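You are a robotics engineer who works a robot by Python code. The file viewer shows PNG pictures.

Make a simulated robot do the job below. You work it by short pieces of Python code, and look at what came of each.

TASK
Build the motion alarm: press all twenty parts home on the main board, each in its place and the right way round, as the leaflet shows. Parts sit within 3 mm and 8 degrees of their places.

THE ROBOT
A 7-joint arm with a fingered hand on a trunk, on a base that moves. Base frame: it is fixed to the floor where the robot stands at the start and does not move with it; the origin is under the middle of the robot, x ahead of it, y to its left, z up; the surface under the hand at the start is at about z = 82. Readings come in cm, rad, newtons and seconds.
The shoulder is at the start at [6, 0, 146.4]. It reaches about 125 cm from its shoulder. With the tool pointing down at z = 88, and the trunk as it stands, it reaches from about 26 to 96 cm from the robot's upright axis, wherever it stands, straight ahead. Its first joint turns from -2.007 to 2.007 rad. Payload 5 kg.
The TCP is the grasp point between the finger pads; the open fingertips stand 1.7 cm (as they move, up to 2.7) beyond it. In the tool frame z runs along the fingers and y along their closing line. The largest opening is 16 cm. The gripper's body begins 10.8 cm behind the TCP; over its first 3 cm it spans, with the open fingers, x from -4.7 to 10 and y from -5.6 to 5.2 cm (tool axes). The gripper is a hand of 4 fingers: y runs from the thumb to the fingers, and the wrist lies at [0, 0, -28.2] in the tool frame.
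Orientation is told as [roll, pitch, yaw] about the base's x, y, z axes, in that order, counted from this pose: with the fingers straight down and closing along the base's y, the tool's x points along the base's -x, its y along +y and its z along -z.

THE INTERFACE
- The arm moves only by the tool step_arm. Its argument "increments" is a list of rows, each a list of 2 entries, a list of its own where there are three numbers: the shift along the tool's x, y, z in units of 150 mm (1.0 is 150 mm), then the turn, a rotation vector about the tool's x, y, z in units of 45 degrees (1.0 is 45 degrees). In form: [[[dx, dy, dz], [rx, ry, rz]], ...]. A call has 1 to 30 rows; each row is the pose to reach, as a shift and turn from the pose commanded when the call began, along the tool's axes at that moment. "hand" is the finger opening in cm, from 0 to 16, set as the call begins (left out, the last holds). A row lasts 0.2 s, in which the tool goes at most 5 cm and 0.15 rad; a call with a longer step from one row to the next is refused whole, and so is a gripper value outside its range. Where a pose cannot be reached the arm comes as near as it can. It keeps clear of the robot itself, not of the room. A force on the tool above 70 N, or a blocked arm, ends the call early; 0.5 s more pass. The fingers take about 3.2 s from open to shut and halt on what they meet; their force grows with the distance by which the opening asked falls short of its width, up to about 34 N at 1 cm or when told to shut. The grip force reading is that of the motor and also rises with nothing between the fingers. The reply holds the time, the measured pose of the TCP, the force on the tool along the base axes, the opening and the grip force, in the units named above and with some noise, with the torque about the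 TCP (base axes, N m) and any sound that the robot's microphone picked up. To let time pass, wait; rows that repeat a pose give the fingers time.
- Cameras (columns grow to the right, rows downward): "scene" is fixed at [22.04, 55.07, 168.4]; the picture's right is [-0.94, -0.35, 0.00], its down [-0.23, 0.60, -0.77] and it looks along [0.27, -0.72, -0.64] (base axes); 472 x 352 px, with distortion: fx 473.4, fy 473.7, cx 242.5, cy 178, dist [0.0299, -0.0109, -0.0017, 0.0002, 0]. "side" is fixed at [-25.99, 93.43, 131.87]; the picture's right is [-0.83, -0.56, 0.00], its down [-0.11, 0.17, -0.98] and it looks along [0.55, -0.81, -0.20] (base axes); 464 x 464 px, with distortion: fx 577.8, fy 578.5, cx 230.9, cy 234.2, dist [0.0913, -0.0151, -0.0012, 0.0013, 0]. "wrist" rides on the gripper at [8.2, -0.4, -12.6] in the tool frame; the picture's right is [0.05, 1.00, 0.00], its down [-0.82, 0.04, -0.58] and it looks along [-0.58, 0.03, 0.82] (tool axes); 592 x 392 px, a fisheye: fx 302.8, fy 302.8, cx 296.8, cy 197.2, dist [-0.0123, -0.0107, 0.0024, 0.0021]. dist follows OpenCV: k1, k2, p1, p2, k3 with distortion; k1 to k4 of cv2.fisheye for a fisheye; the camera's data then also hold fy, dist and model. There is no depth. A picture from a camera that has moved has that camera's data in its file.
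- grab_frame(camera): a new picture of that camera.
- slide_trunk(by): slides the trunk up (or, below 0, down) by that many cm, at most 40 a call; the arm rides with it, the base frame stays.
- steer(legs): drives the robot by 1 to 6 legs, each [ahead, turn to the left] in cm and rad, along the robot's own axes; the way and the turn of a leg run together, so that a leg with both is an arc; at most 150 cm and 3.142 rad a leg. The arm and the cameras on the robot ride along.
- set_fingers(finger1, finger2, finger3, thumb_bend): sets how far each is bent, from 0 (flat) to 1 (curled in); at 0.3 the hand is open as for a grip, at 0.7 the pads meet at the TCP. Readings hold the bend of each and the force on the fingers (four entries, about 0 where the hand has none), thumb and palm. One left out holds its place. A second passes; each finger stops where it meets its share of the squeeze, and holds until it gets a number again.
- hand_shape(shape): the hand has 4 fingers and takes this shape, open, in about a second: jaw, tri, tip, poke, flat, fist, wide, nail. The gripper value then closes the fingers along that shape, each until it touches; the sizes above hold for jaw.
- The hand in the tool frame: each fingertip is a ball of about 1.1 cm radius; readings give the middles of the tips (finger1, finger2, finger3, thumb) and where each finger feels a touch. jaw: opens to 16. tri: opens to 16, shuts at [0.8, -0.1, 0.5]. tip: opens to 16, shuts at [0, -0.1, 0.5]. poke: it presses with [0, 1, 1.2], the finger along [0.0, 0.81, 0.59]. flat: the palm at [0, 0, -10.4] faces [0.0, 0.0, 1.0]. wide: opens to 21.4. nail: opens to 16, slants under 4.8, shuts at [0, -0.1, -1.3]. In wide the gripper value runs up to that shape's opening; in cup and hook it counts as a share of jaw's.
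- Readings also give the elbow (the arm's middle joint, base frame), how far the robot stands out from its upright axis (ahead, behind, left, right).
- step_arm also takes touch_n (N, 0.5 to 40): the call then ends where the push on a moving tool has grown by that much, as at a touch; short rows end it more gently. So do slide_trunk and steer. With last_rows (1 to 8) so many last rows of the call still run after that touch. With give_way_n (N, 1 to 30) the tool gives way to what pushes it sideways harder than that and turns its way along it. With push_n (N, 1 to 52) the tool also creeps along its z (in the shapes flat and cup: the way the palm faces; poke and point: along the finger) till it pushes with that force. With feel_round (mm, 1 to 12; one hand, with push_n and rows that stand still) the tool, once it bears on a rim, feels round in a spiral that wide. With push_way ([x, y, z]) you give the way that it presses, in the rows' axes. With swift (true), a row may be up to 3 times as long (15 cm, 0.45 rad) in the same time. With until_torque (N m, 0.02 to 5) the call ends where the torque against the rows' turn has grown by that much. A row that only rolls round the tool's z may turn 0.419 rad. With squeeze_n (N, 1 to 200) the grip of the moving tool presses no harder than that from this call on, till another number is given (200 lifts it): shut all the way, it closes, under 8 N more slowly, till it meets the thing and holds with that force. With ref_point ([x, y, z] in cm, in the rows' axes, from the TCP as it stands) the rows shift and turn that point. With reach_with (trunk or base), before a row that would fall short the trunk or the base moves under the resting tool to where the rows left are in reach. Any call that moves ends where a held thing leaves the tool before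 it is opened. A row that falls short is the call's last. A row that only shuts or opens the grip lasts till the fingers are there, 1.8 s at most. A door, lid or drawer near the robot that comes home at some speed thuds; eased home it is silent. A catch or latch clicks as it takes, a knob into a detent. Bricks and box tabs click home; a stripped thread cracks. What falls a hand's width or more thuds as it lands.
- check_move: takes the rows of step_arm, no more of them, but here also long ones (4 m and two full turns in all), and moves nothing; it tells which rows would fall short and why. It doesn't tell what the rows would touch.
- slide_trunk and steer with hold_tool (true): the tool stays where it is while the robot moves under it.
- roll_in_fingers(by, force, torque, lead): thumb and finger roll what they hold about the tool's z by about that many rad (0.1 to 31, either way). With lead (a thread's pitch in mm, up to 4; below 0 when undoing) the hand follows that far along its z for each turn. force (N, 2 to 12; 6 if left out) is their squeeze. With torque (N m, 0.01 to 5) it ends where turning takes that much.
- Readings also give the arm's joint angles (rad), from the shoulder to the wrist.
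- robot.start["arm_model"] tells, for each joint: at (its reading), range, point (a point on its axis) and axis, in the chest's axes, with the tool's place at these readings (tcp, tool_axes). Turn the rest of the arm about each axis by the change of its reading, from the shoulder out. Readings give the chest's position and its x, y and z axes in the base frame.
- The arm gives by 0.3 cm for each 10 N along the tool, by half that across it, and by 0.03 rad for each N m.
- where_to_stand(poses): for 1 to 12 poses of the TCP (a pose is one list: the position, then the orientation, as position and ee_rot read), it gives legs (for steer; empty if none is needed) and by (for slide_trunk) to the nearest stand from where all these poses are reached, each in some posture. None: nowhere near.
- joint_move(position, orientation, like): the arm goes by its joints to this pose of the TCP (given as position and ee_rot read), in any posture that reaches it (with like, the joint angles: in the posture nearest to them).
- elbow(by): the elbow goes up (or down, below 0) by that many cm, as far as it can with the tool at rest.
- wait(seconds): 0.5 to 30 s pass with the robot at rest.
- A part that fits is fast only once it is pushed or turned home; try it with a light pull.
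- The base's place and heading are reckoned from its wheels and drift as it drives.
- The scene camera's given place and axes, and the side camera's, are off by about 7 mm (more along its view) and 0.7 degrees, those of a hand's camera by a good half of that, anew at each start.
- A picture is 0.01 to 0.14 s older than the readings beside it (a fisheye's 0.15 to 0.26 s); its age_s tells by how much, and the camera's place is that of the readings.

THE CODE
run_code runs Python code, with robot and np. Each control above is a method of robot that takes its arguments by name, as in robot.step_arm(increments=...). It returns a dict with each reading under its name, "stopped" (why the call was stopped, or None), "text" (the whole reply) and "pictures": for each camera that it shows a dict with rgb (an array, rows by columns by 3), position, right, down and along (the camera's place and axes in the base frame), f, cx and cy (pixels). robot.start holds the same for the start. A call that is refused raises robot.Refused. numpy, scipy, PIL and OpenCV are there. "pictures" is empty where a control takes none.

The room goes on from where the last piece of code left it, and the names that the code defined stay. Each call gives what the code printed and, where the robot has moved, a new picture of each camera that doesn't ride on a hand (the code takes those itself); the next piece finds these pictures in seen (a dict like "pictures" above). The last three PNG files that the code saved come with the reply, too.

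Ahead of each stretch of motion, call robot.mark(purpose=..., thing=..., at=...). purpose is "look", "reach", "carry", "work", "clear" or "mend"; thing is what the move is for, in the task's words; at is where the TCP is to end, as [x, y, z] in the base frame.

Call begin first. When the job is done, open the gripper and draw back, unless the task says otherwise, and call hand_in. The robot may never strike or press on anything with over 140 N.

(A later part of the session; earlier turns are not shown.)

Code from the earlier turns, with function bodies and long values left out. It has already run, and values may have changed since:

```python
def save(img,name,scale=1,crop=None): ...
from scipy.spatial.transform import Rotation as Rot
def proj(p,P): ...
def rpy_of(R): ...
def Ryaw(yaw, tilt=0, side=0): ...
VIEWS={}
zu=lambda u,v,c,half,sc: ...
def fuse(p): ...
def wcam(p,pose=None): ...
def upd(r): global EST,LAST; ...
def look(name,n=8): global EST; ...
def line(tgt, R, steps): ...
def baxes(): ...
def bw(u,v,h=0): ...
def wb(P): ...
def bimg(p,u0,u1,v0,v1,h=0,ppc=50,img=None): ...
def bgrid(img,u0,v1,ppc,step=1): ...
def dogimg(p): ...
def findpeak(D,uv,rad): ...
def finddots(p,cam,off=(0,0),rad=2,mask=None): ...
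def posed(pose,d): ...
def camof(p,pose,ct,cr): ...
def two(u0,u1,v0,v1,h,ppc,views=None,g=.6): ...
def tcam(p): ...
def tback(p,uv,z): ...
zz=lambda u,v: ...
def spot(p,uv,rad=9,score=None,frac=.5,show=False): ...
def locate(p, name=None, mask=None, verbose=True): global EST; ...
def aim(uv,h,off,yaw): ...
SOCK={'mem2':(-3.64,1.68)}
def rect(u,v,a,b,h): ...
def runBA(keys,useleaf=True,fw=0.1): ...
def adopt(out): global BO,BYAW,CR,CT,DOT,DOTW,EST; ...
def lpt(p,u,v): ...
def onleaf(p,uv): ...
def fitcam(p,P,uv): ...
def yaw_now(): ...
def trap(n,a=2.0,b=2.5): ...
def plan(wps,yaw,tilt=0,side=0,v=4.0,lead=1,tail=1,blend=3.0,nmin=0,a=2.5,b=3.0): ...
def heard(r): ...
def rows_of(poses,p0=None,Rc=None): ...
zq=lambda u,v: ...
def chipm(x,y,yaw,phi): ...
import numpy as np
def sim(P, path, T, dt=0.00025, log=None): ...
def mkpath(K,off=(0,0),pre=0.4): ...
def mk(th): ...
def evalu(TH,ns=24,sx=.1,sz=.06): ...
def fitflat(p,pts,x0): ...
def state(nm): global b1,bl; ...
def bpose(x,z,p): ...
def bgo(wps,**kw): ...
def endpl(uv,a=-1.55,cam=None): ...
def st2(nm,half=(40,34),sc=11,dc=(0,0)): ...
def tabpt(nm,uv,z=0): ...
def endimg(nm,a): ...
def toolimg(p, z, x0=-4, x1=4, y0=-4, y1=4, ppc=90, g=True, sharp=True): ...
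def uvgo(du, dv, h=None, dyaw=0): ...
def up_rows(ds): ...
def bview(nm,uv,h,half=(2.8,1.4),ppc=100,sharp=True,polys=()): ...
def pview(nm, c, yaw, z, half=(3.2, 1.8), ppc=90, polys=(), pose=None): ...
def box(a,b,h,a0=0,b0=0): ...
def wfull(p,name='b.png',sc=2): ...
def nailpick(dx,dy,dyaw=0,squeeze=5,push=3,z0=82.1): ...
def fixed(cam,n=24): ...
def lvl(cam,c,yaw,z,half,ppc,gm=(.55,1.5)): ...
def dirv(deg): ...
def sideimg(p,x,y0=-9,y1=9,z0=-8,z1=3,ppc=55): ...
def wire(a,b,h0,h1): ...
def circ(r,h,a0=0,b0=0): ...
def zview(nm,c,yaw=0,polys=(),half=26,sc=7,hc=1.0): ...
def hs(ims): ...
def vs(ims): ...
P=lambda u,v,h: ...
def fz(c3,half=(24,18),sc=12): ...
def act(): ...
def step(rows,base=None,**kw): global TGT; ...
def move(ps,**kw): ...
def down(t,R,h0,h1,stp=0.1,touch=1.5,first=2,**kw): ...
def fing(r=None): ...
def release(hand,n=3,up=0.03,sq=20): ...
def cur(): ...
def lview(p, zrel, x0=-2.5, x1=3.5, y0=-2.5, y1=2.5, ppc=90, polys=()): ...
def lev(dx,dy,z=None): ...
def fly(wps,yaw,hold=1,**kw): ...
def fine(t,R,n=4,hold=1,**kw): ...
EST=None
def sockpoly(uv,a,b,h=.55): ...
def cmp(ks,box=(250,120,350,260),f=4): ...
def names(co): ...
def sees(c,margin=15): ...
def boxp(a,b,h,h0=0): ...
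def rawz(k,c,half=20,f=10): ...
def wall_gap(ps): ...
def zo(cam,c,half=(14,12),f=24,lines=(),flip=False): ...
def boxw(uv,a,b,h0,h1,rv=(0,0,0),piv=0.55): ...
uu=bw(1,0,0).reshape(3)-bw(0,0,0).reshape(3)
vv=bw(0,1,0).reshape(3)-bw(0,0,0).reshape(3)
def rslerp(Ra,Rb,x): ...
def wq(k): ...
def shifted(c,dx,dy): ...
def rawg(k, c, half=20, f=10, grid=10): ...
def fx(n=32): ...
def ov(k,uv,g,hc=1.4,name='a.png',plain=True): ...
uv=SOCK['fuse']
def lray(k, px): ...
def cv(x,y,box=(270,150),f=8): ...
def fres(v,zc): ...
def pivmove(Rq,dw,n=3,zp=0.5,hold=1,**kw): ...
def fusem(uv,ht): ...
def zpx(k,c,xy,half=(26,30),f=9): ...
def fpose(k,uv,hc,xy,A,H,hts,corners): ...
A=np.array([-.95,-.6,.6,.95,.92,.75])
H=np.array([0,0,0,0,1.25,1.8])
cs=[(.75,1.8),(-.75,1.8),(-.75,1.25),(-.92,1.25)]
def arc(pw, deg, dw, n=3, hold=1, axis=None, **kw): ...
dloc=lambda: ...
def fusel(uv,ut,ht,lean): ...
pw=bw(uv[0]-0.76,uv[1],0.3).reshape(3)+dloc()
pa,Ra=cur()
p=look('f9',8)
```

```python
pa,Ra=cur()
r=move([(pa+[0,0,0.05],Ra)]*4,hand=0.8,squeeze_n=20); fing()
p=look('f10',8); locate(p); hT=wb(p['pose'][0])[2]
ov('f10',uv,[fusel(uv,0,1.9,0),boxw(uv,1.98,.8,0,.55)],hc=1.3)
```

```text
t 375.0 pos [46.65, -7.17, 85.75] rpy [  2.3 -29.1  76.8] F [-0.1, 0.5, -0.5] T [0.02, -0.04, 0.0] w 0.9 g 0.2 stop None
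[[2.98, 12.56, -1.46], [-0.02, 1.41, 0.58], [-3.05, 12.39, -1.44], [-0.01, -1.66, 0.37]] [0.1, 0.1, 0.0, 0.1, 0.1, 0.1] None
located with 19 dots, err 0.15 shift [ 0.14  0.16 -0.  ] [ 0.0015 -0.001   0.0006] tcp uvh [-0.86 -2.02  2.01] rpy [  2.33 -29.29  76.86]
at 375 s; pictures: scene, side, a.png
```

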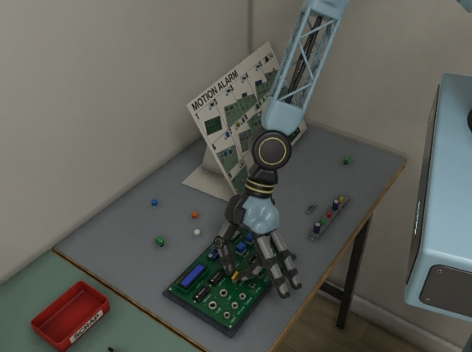

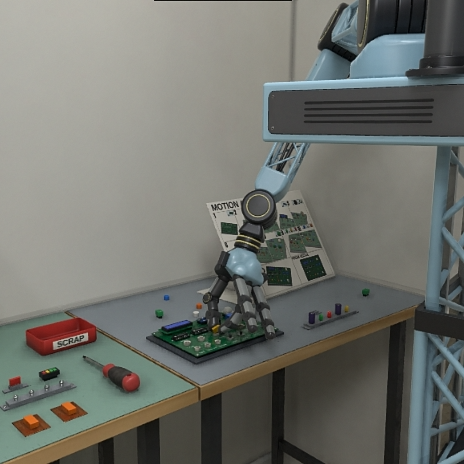

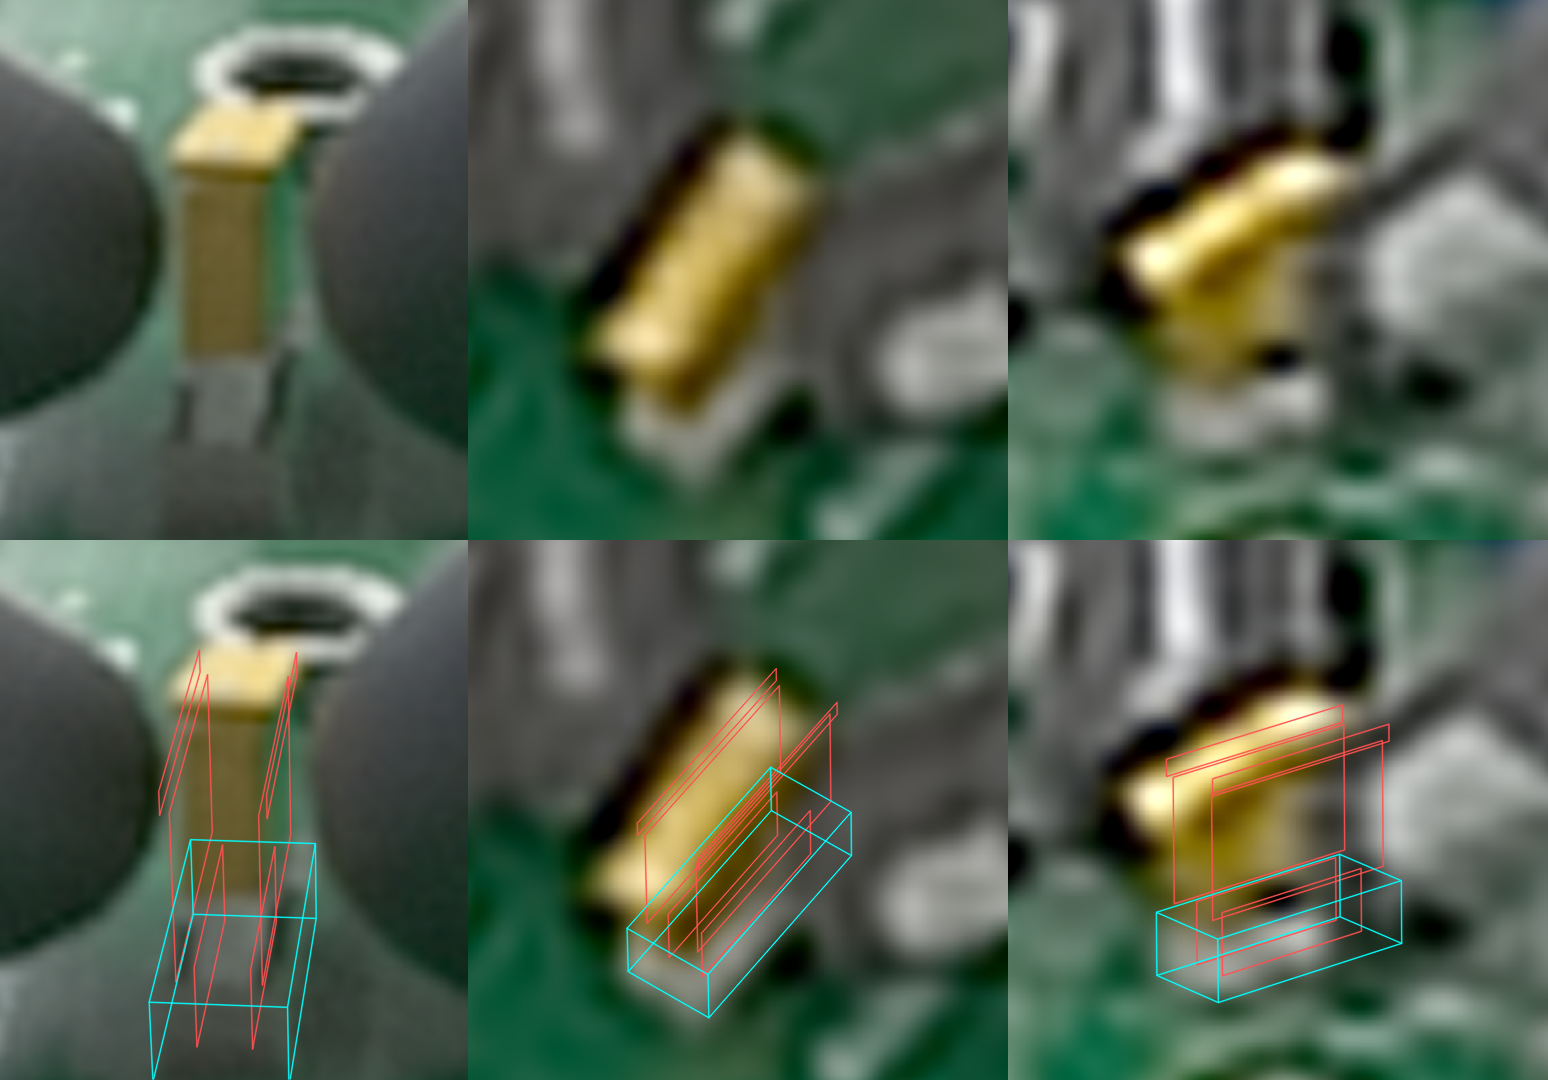

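```python
pa,Ra=cur(); dl=dloc(); Rq=Ryaw(75.6,0,3)
tq=bw(uv[0]+0.58,uv[1]-0.14,4.1).reshape(3)+np.array([-0.1,-0.1,0.02])
ps=[(pa+[0,0,0.5],Ra),(pa+[0,0,1.3],rslerp(Ra,Rq,.12))]+[((pa+[0,0,2.1])*(1-x)+tq*x,rslerp(Ra,Rq,x)) for x in (0.36,0.6,0.84,1,1)]
r=move(ps,hand=1.1); fing()
r=step([[[0,0,0],[0,0,0]]]*2,hand=0.1,squeeze_n=20); fing()
p=look('f11',8); locate(p)
ov('f11',uv,[fusel(uv,-.41,2.0,13.4),boxw(uv,1.98,.8,0,.55)],hc=1.8)
```

```text
t 377.4 pos [46.26, -7.48, 87.82] rpy [ 3.1  0.1 75.5] F [-0.2, -0.1, 0.2] T [0.03, 0.01, 0.02] w 1.15 g 0.1 stop None
[[2.98, 12.56, -1.46], [0.02, 1.57, 0.58], [-2.95, 12.53, -1.57], [0.03, -1.84, 0.4]] [0.1, 0.0, 0.1, 0.1, 0.0, 0.1] None
[[3.02, 11.89, -1.04], [0.05, 0.82, 0.57], [-2.94, 11.63, -0.67], [0.01, -0.95, 0.46]] [0.0, 0.0, 0.0, 0.0, 0.0, 0.0] None
located with 26 dots, err 0.13 shift [ 0.24  0.03 -0.08] [0.0004 0.0001 0.0012] tcp uvh [-0.54 -2.27  4.01] rpy [ 3.18  0.14 75.54]
at 379 s; pictures: scene, side, a.png
```

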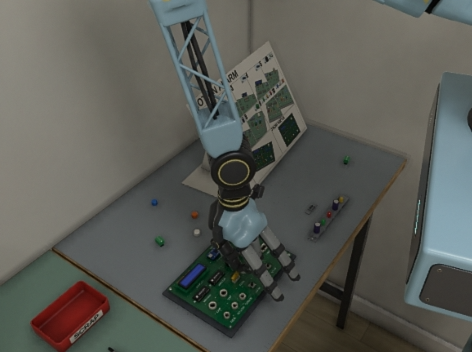

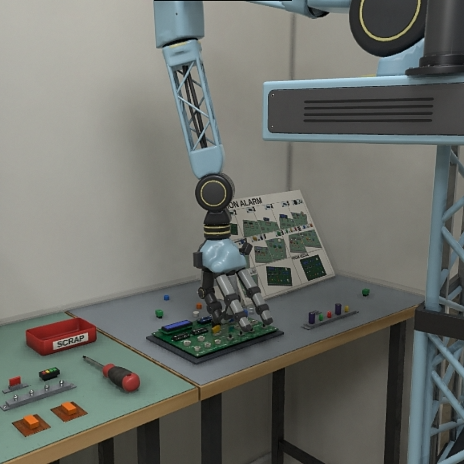

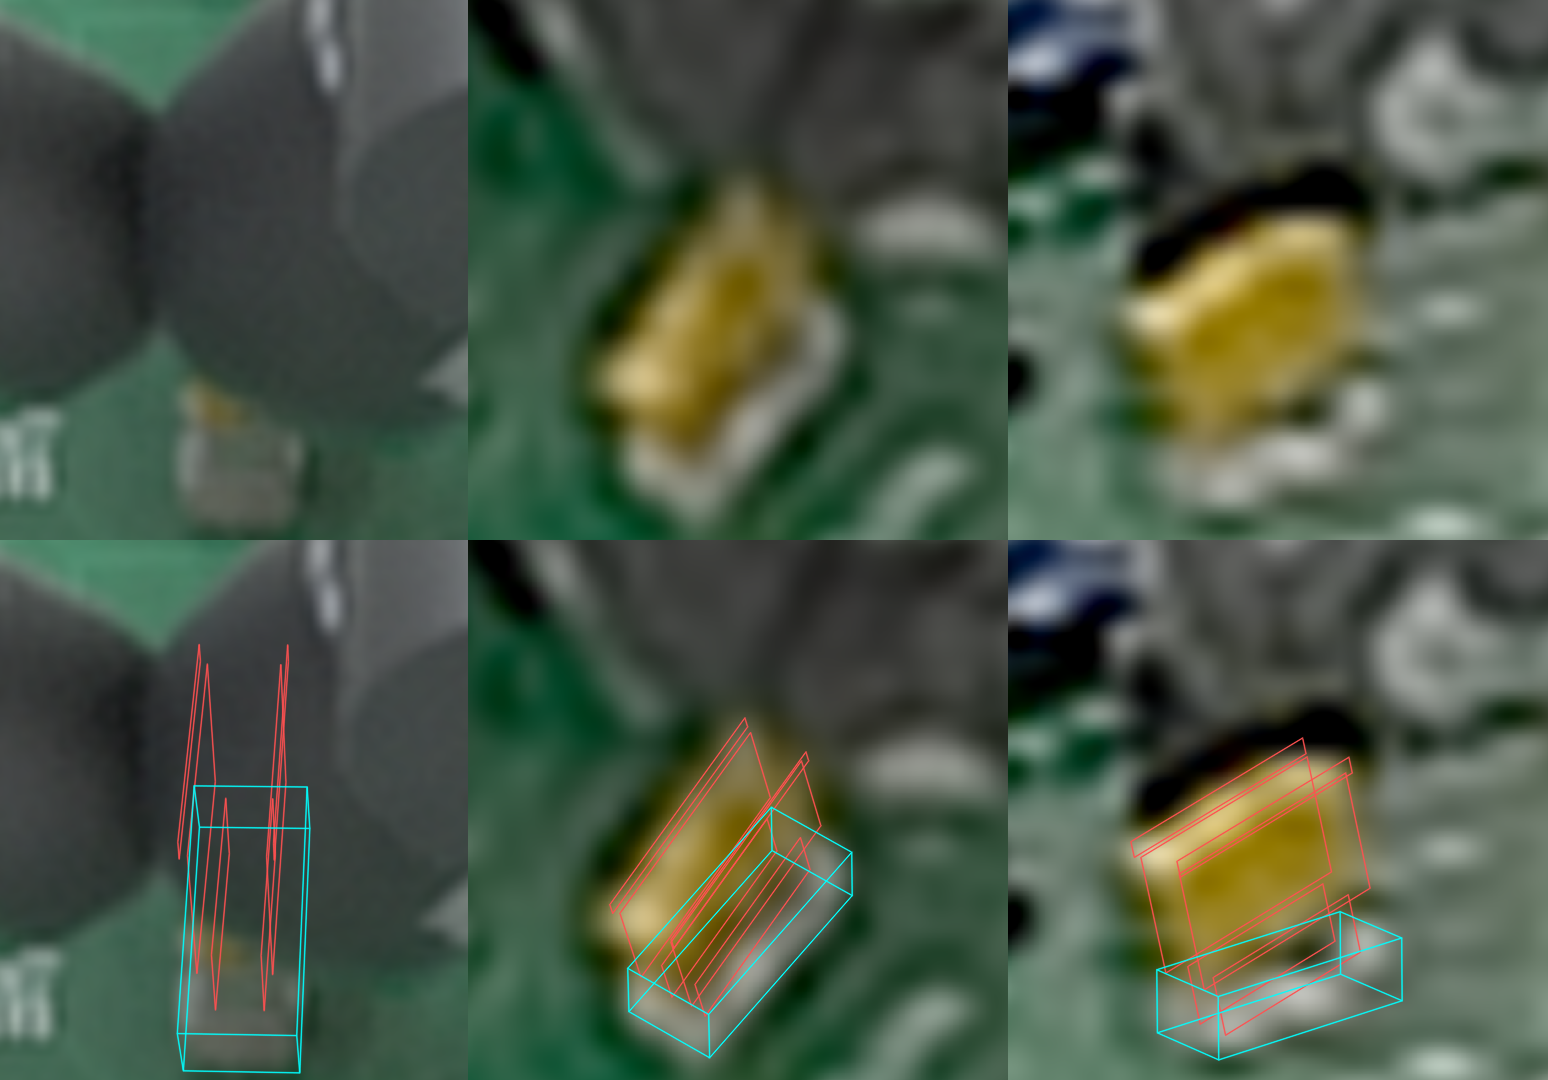

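```python
pa,Ra=cur(); tq=pa-0.2*uu+0.12*vv
r=down(tq,Ra,pa[2]-0.1,pa[2]-0.9,stp=0.1,touch=3); fing()
p=look('f12',6); locate(p)
ov('f12',uv,[fusel(uv,-.41,2.0,13.4),boxw(uv,1.98,.8,0,.55)],hc=1.8,plain=False)
```

```text
t 381.0 pos [46.58, -7.16, 86.98] rpy [ 3.1  0.2 75.5] F [0.9, 0.2, 0.7] T [0.03, 0.01, -0.02] w 0.0 g 19.8 stop None
[0.0, 0.0, 0.0, 0.1, 0.0, 0.1] None
[[3.03, 9.45, 0.42], [0.05, 0.82, 0.57], [-3.03, 9.53, 0.49], [0.02, -0.82, 0.28]] [0.0, 0.0, 0.0, 0.1, 0.0, 0.1] None
located with 30 dots, err 0.11 shift [0.08 0.01 0.08] [ 0.0007 -0.0004  0.0012] tcp uvh [-0.74 -2.18  3.3 ] rpy [ 3.12  0.19 75.53]
at 381 s; pictures: scene, side, a.png
```

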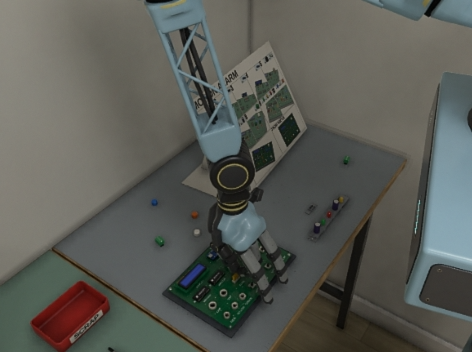

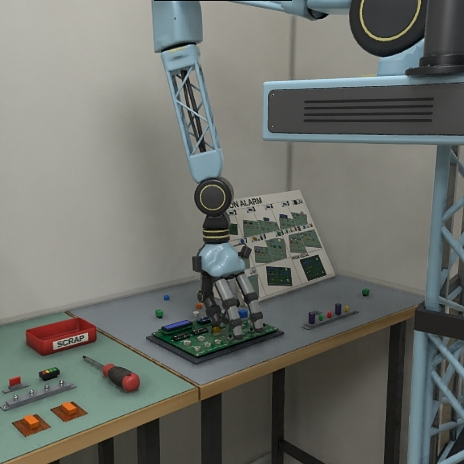

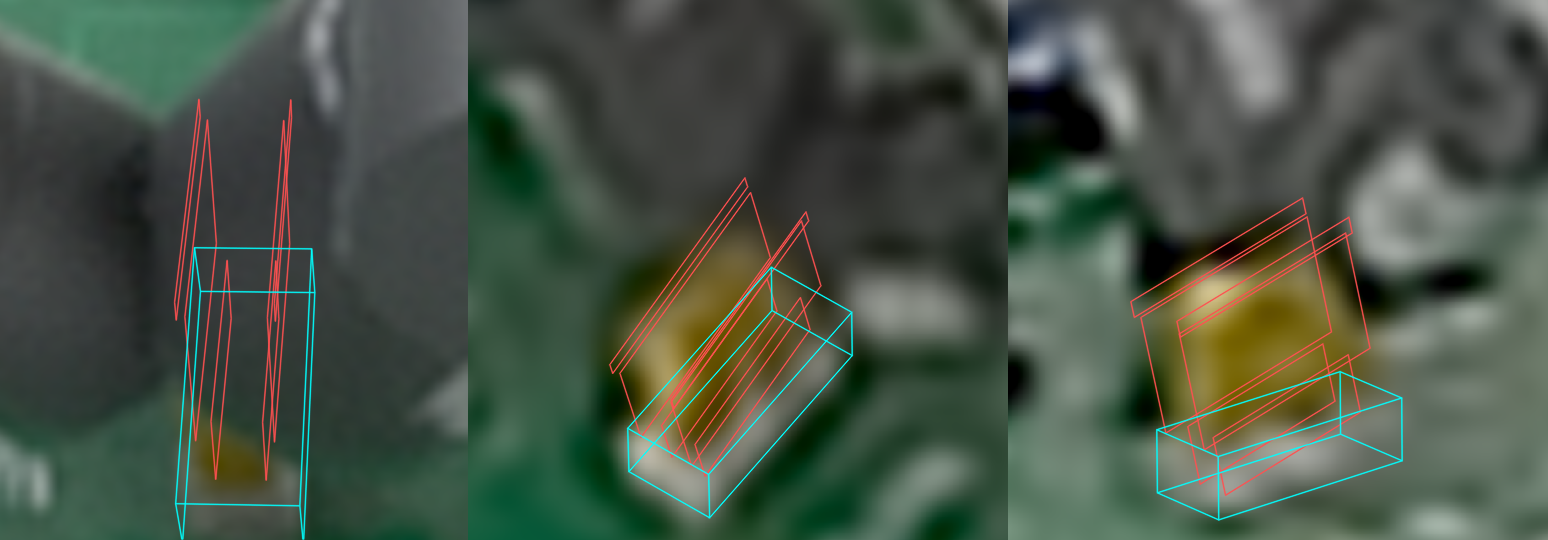

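```python
pa,Ra=cur()
robot.mark(purpose="work", thing="fuse", at=[float(x) for x in pa-[0,0,0.2]])
r=down(pa-0.1*uu,Ra,pa[2]-0.08,pa[2]-0.9,stp=0.12,touch=9,first=1); fing()
p=look('f13',6); locate(p)
ov('f13',uv,[fusel(uv,0,1.85,0),boxw(uv,1.98,.8,0,.55)],hc=1.4,plain=False); wfull(p,'b.png')
```

```text
>>> heard: snap
t 382.6 pos [46.52, -7.07, 86.81] rpy [ 3.1  0.2 75.5] F [-0.2, 0.6, 3.9] T [0.02, 0.01, 0.02] w 0.0 g 19.7 stop stopped in row 6: the force on the tool changed by as much as was asked; the commanded pose now lies on the row's line, as far along as the tool got
[0.0, 0.0, 0.1, 0.1, 0.1, 0.0] None
[[3.03, 9.51, 0.47], [-0.06, 0.73, 0.49], [-3.02, 9.66, 0.39], [0.01, -0.69, 0.3]] [0.0, 0.0, 0.1, 0.1, 0.1, 0.0] None
located with 29 dots, err 0.11 shift [ 0.16 -0.04 -0.04] [ 0.0006 -0.0006  0.0009] tcp uvh [-0.78 -2.11  3.07] rpy [ 3.1   0.2  75.51]
at 383 s; pictures: scene, side, a.png, b.png
```

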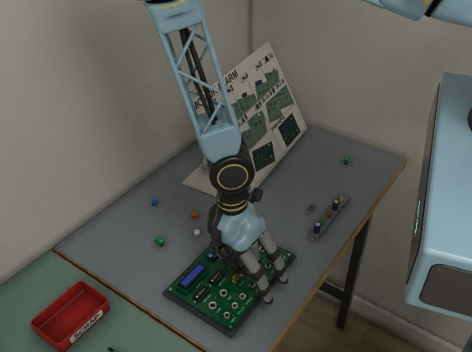

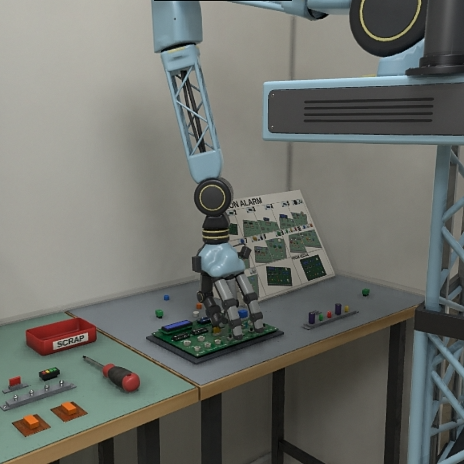

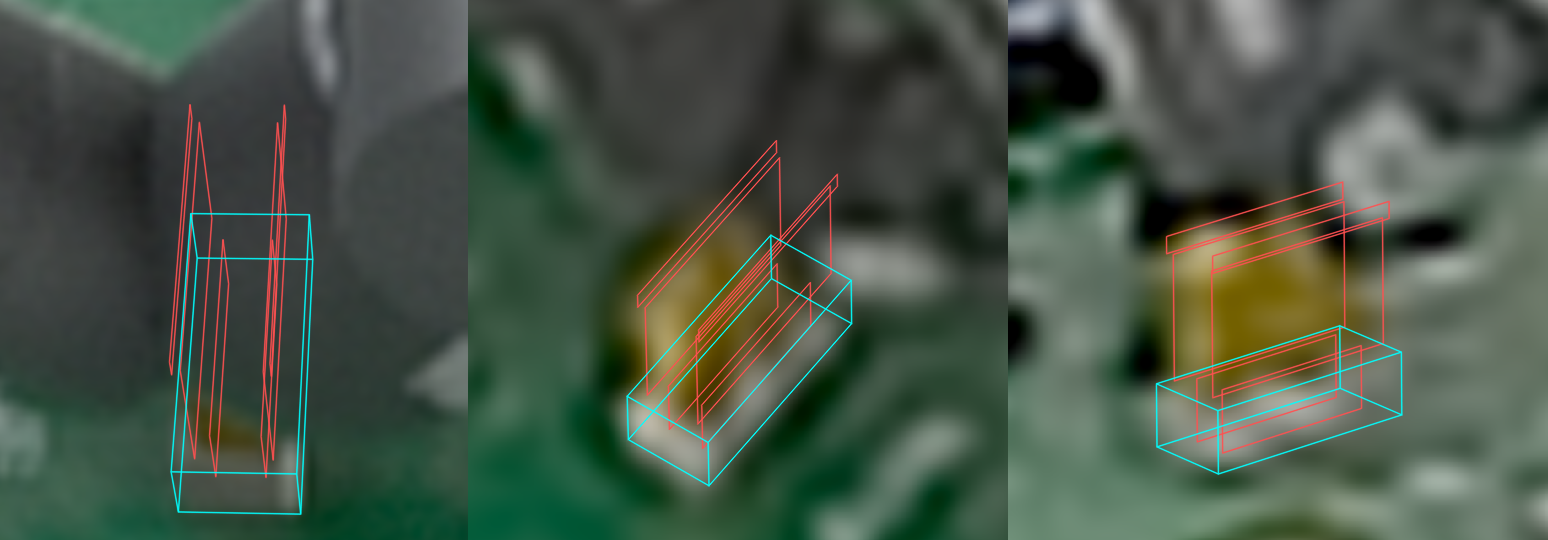

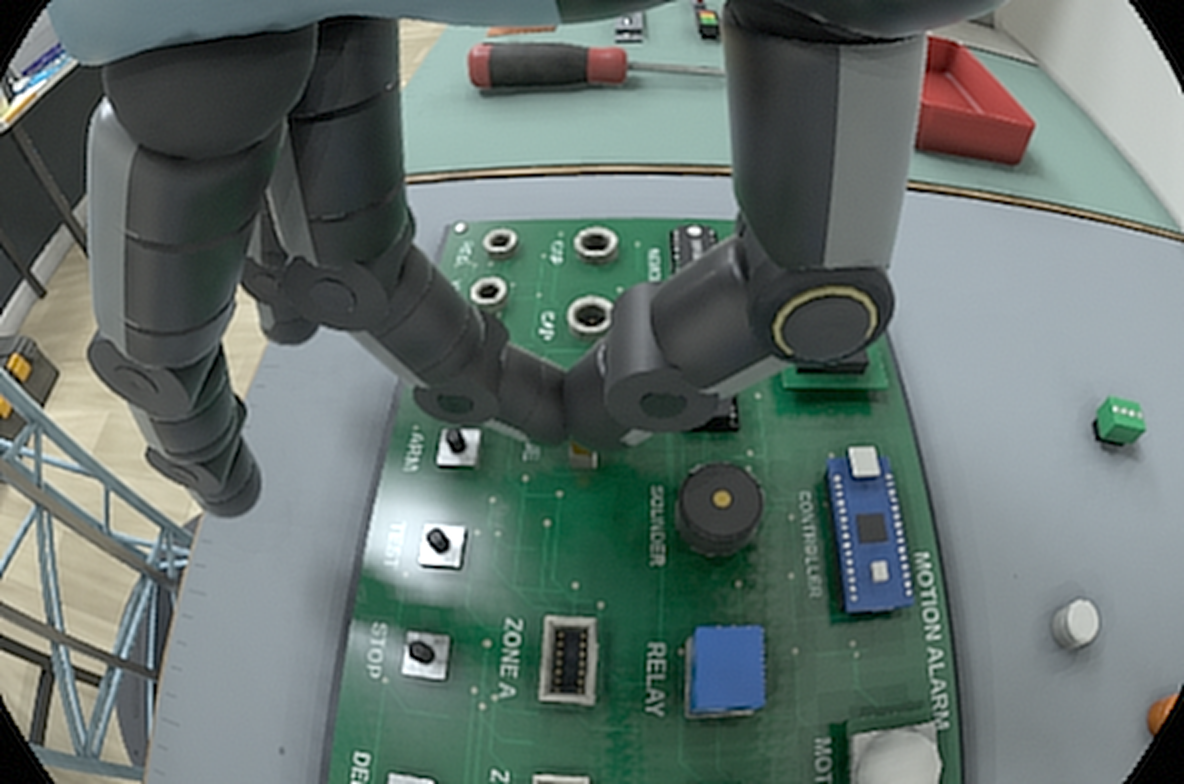

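```python
def blob(k,c,rad=14,kind='white'):
    q=VIEWS[k]; uv0=proj(wcam(q),np.array([c],float))[0]; im=q['rgb'].astype(float)
    from scipy import ndimage as ni
    y0,y1,x0,x1=max(0,int(uv0[1]-rad)),int(uv0[1]+rad),max(0,int(uv0[0]-rad)),int(uv0[0]+rad); s=im[y0:y1,x0:x1]
    return s,(x0,y0)
ks=['f1','f2','p1','p0','e0','e1']
for nm,c in (('capA',[34,-27,85.3]),('capB',[31.5,-37,85.3])):
    ims=[pview(k,c[:2],-104.4,c[2],half=(2.4,2.0),ppc=70) for k in ks]
    save(vs([hs(ims[:3]),hs(ims[3:])]),'a.png' if nm=='capA' else 'b.png')
ims=[bview(k,(-7.8,-4),0.55,half=(4.4,3.2),ppc=70) for k in ('f3','f13','rl1c','b5')]
save(vs([hs(ims[:2]),hs(ims[2:])]),'c.png')
```

```text
at 383 s; pictures: a.png, b.png, c.png
```

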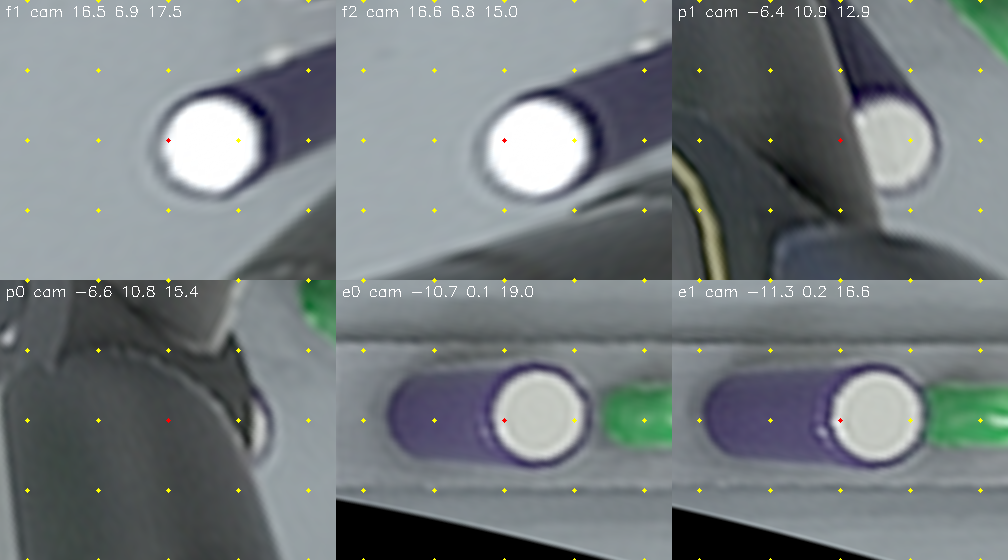

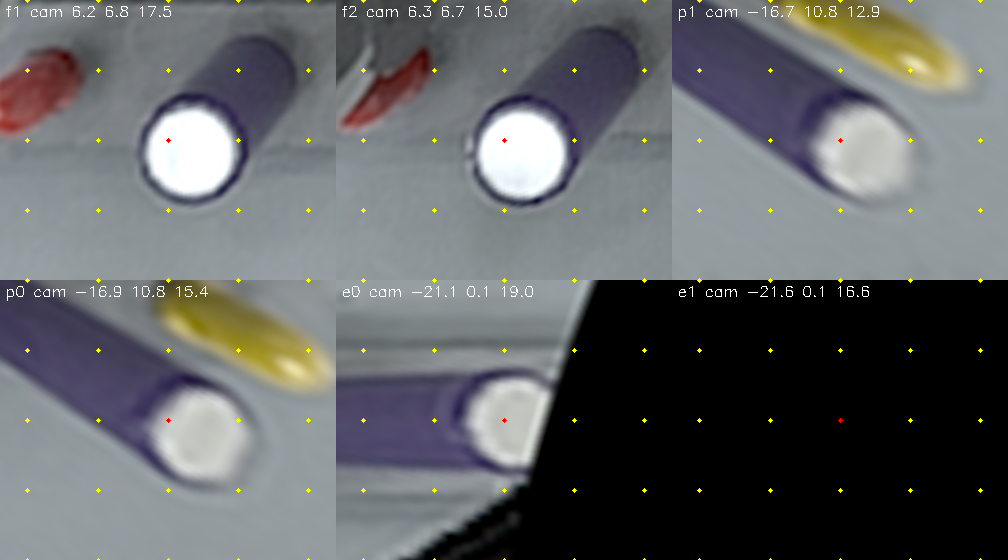

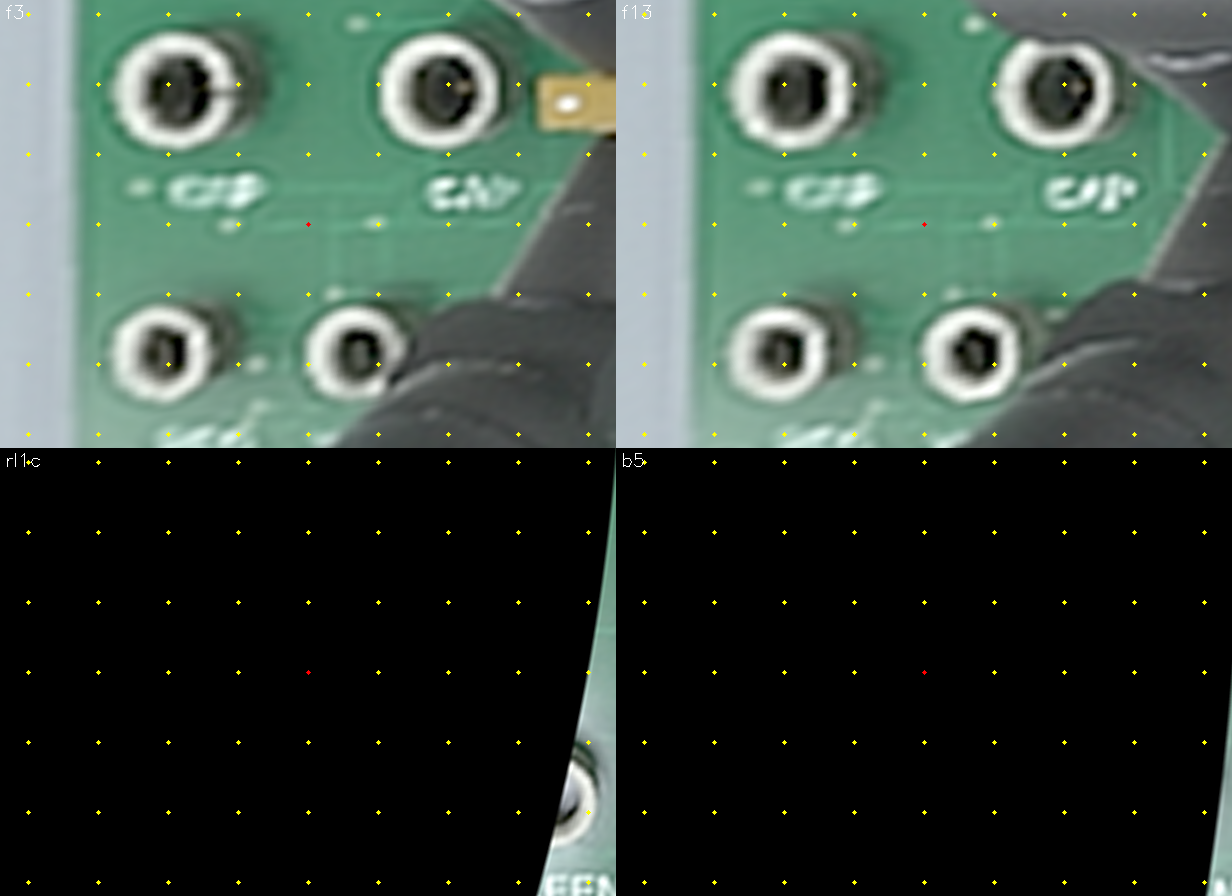

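```python
SOCK.update(cap1=(-9.67,-2.10),cap2=(-5.91,-2.10),red=(-9.87,-5.84),yellow=(-7.11,-5.84))
CA=np.array([33.83,-27.53,85.3]); CB=np.array([31.30,-37.26,85.3])
robot.mark(purpose="reach", thing="first capacitor", at=[33.8,-27.5,85.2])
r=move([(cur()[0]+[0,0,d],cur()[1]) for d in (0.4,1.0)])
c0=cur()[0]
r=fly([c0+[0,0,1.8],CA+[0.5,1.2,4.2],CA+[0,0,2.3]],75.6,side=3,v=3.5,blend=2.0,a=1.5,hand=2.9); fing()
p=look('g1',8); wfull(p,'b.png')
save(lview(p,p['pose'][0][2]-85.3,-2.2,2.2,-2.5,2.5),'a.png')
print(p['pose'][0].round(2),np.degrees(rpy_of(p['pose'][1])).round(1))
```

```text
t 383.5 pos [46.59, -6.96, 87.74] rpy [ 3.1  0.2 75.5] F [-0.6, 0.3, 0.2] T [0.05, 0.0, 0.03] w 0.0 g 20.1 stop None
10 rows; gaps [35.  31.  15.7] | every row is in reach
t 386.0 pos [33.77, -27.62, 87.41] rpy [ 3.1  0.  75.5] F [-0.1, 0.0, -0.3] T [0.01, -0.02, -0.01] w 2.94 g 0.0 stop None
[[3.01, 12.34, -1.23], [0.0, 2.48, 0.6], [-3.05, 12.54, -1.53], [0.0, -2.7, 0.4]] [0.0, 0.0, 0.0, 0.1, 0.0, 0.0] None
[ 33.72 -27.61  87.51] [ 3.1 -0.  75.5]
at 386 s; pictures: scene, side, b.png, a.png
```

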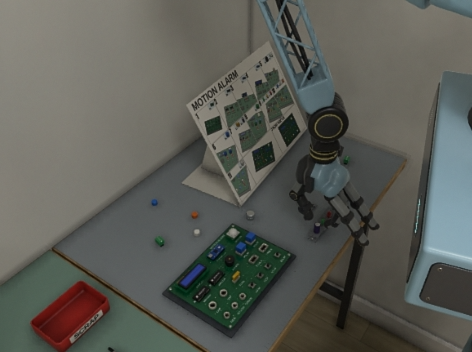

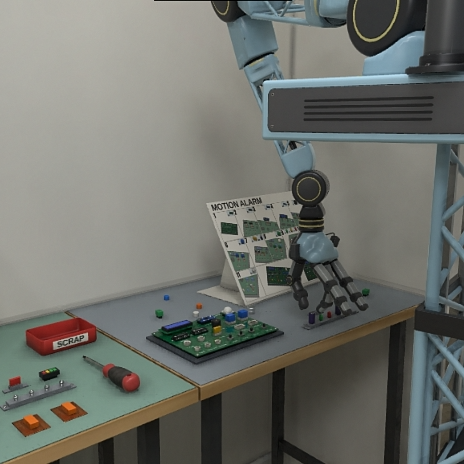

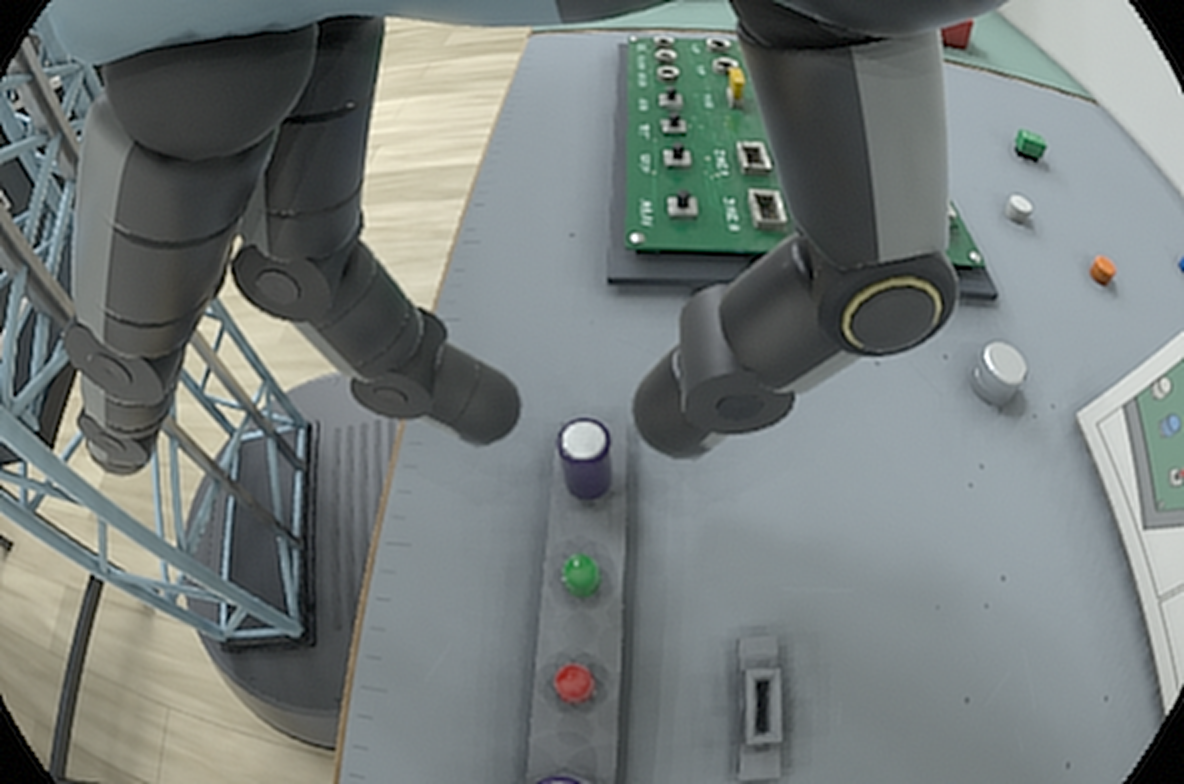

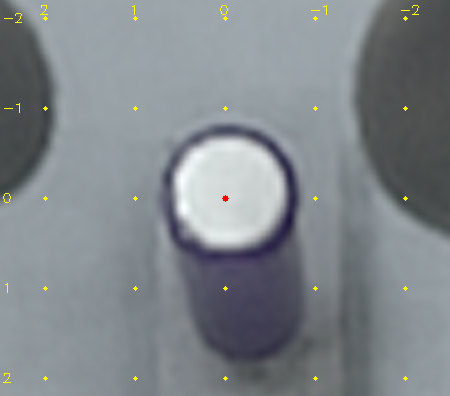

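```python
tq=lev(-0.03,-0.05,85.15); Rq=Ryaw(75.6,0,3)
r=fine(tq,Rq,n=4,hold=1,touch_n=3)
r=step([[[0,0,0],[0,0,0]]]*6,hand=0.55,squeeze_n=2.7); fing()
p=look('g2',6)
save(lview(p,p['pose'][0][2]-85.3,-2.2,2.2,-2.5,2.5),'a.png'); print(p['pose'][0].round(2))
```

```text
t 387.5 pos [33.8, -27.45, 85.36] rpy [ 3.1  0.  75.5] F [-0.1, -0.6, 0.4] T [-0.06, -0.05, 0.0] w 2.94 g 0.0 stop None
[[2.99, 11.43, -0.6], [-0.08, 1.63, 0.68], [-3.01, 11.19, -0.5], [0.02, -2.04, 0.42]] [0.0, 2.2, 0.1, 0.0, 2.1, 0.1] [None, [0.17, 0.71, 0.61], None, [0.12, -0.82, 0.5]]
[ 33.73 -27.47  85.34]
at 390 s; pictures: scene, side, a.png
```

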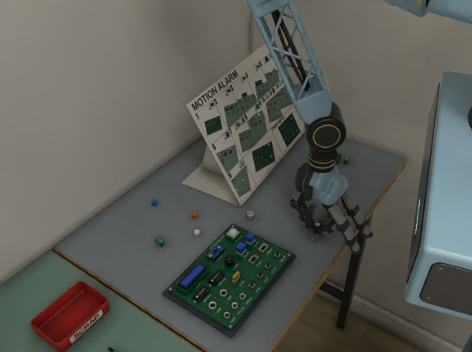

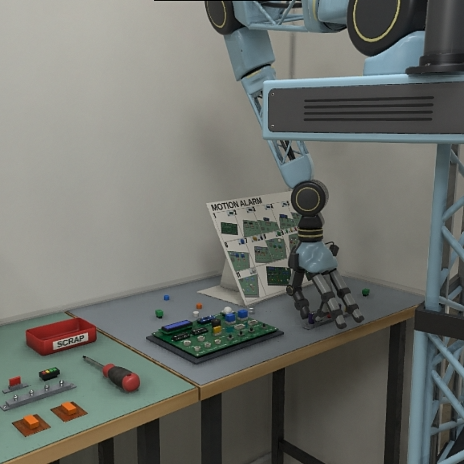

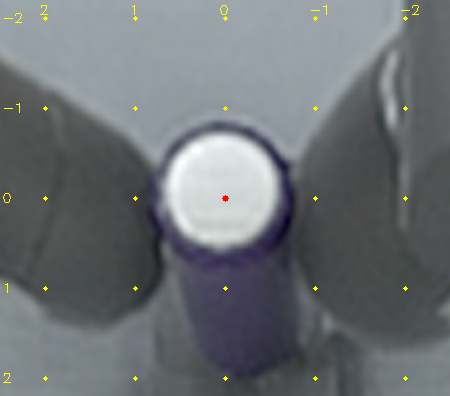

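```python
tm,_=aim(SOCK['cap1'],4.45,(0.08,0.0),75.6)
robot.mark(purpose="carry", thing="first capacitor", at=[float(tm[0]),float(tm[1]),87.0])
r=move([(cur()[0]+[0,0,d],cur()[1]) for d in (0.15,0.5,1.0,1.5)]); fing()
p=look('g3',4)
save(cmp(['g2','g3'],box=(265,130,335,220),f=6),'a.png')
```

```text
t 390.8 pos [33.82, -27.57, 86.71] rpy [ 3.1  0.  75.5] F [0.1, 0.1, -0.2] T [-0.05, -0.04, -0.01] w 1.34 g 2.8 stop None
[[2.99, 11.43, -0.6], [-0.08, 1.63, 0.68], [-3.01, 11.19, -0.5], [0.02, -2.04, 0.42]] [0.0, 2.1, 0.0, 0.0, 2.2, 0.0] [None, [0.07, 0.71, 0.53], None, [0.12, -0.97, 0.52]]
at 391 s; pictures: scene, side, a.png
```

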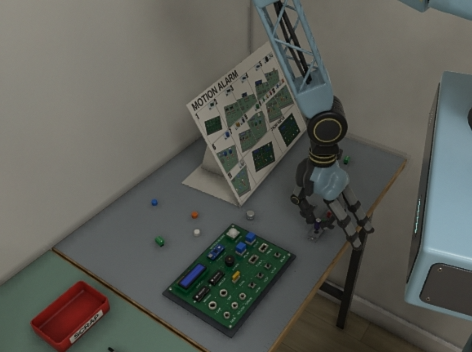

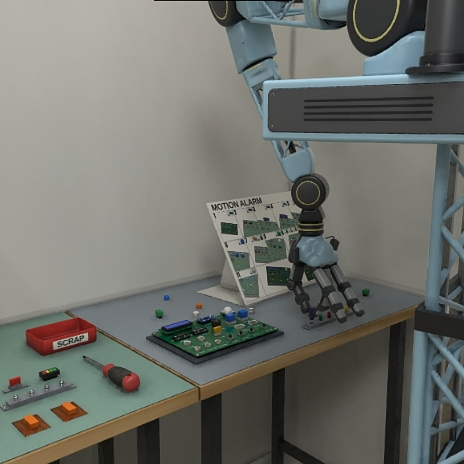

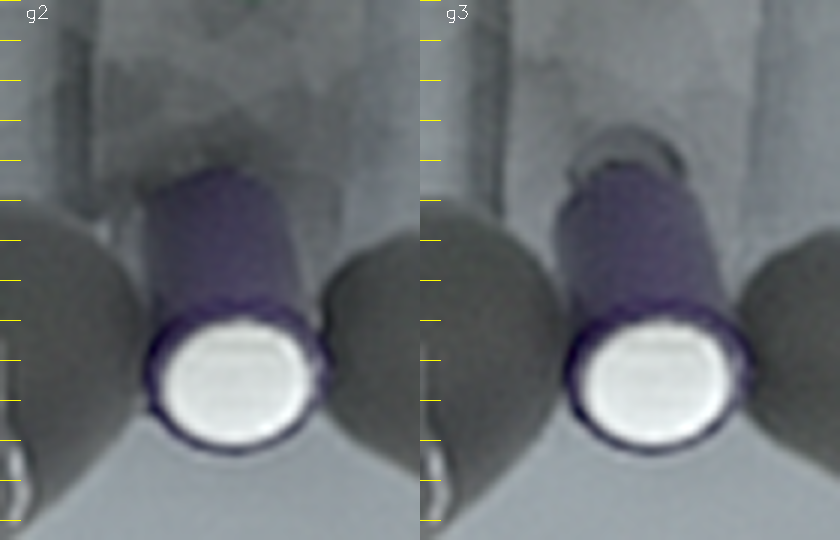

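```python
c0=cur()[0]; KOFF=np.array([-0.15,-0.03,0.03])   # reading minus located, typical at this heading
r=fly([c0+[0,0,3.3],tm+KOFF+[0,0,1.9],tm+KOFF],75.6,side=3,v=3.2,blend=2.0,a=2.5,b=4); fing()
p=look('g4',8); locate(p); hT=wb(p['pose'][0])[2]; uv=SOCK['cap1']
def cyl(uv,d,h0,h1,du=(0,0),n=24):
    a=np.linspace(0,2*np.pi,n+1); ring=lambda h,o:bw(uv[0]+o[0]+d/2*np.cos(a),uv[1]+o[1]+d/2*np.sin(a),np.full(n+1,h))
    return [ring(h0,du),ring(h1,(0,0))]
def capm(uv,ht): return cyl(uv,1.48,ht-2.7,ht)+cyl(uv,1.05,ht-3.25,ht-2.7)
def ov(k,uv,g,hc=1.4,name='a.png',plain=True,s=1.0):
    sc,sd=fx(); c=bw(uv[0],uv[1],hc); hw=(26,int(30*s)); hf=(10,int(10*s)); 
    row=lambda gg:hs([zo(wq(k),c,hw,9,gg,True),zo(sc,c,hf,27,gg),zo(sd,c,hf,27,gg)])
    save(vs([row(()),row(g)]) if plain else row(g),name)
ov('g4',uv,[capm(uv,hT+.1),cyl(uv,1.68,0,.55)],hc=2.3,s=1.3)
```

```text
15 rows; gaps [34.9 31.  15.9] | every row is in reach
t 394.2 pos [48.78, 1.6, 88.17] rpy [ 2.8 -0.2 75.6] F [-0.2, 0.4, 0.1] T [-0.01, -0.01, 0.01] w 1.24 g 2.8 stop None
[[3.02, 11.73, -0.83], [-0.08, 1.63, 0.68], [-3.01, 11.19, -0.5], [0.02, -2.04, 0.42]] [0.0, 2.3, 0.0, 0.1, 2.4, 0.1] [None, [0.1, 0.7, 0.59], None, [0.03, -0.84, 0.44]]
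located with 15 dots, err 0.12 shift [ 0.14 -0.07  0.1 ] [-0.0007  0.0002  0.0003] tcp uvh [-9.68 -2.1   4.53] rpy [ 2.78 -0.16 75.59]
at 394 s; pictures: scene, side, a.png
```

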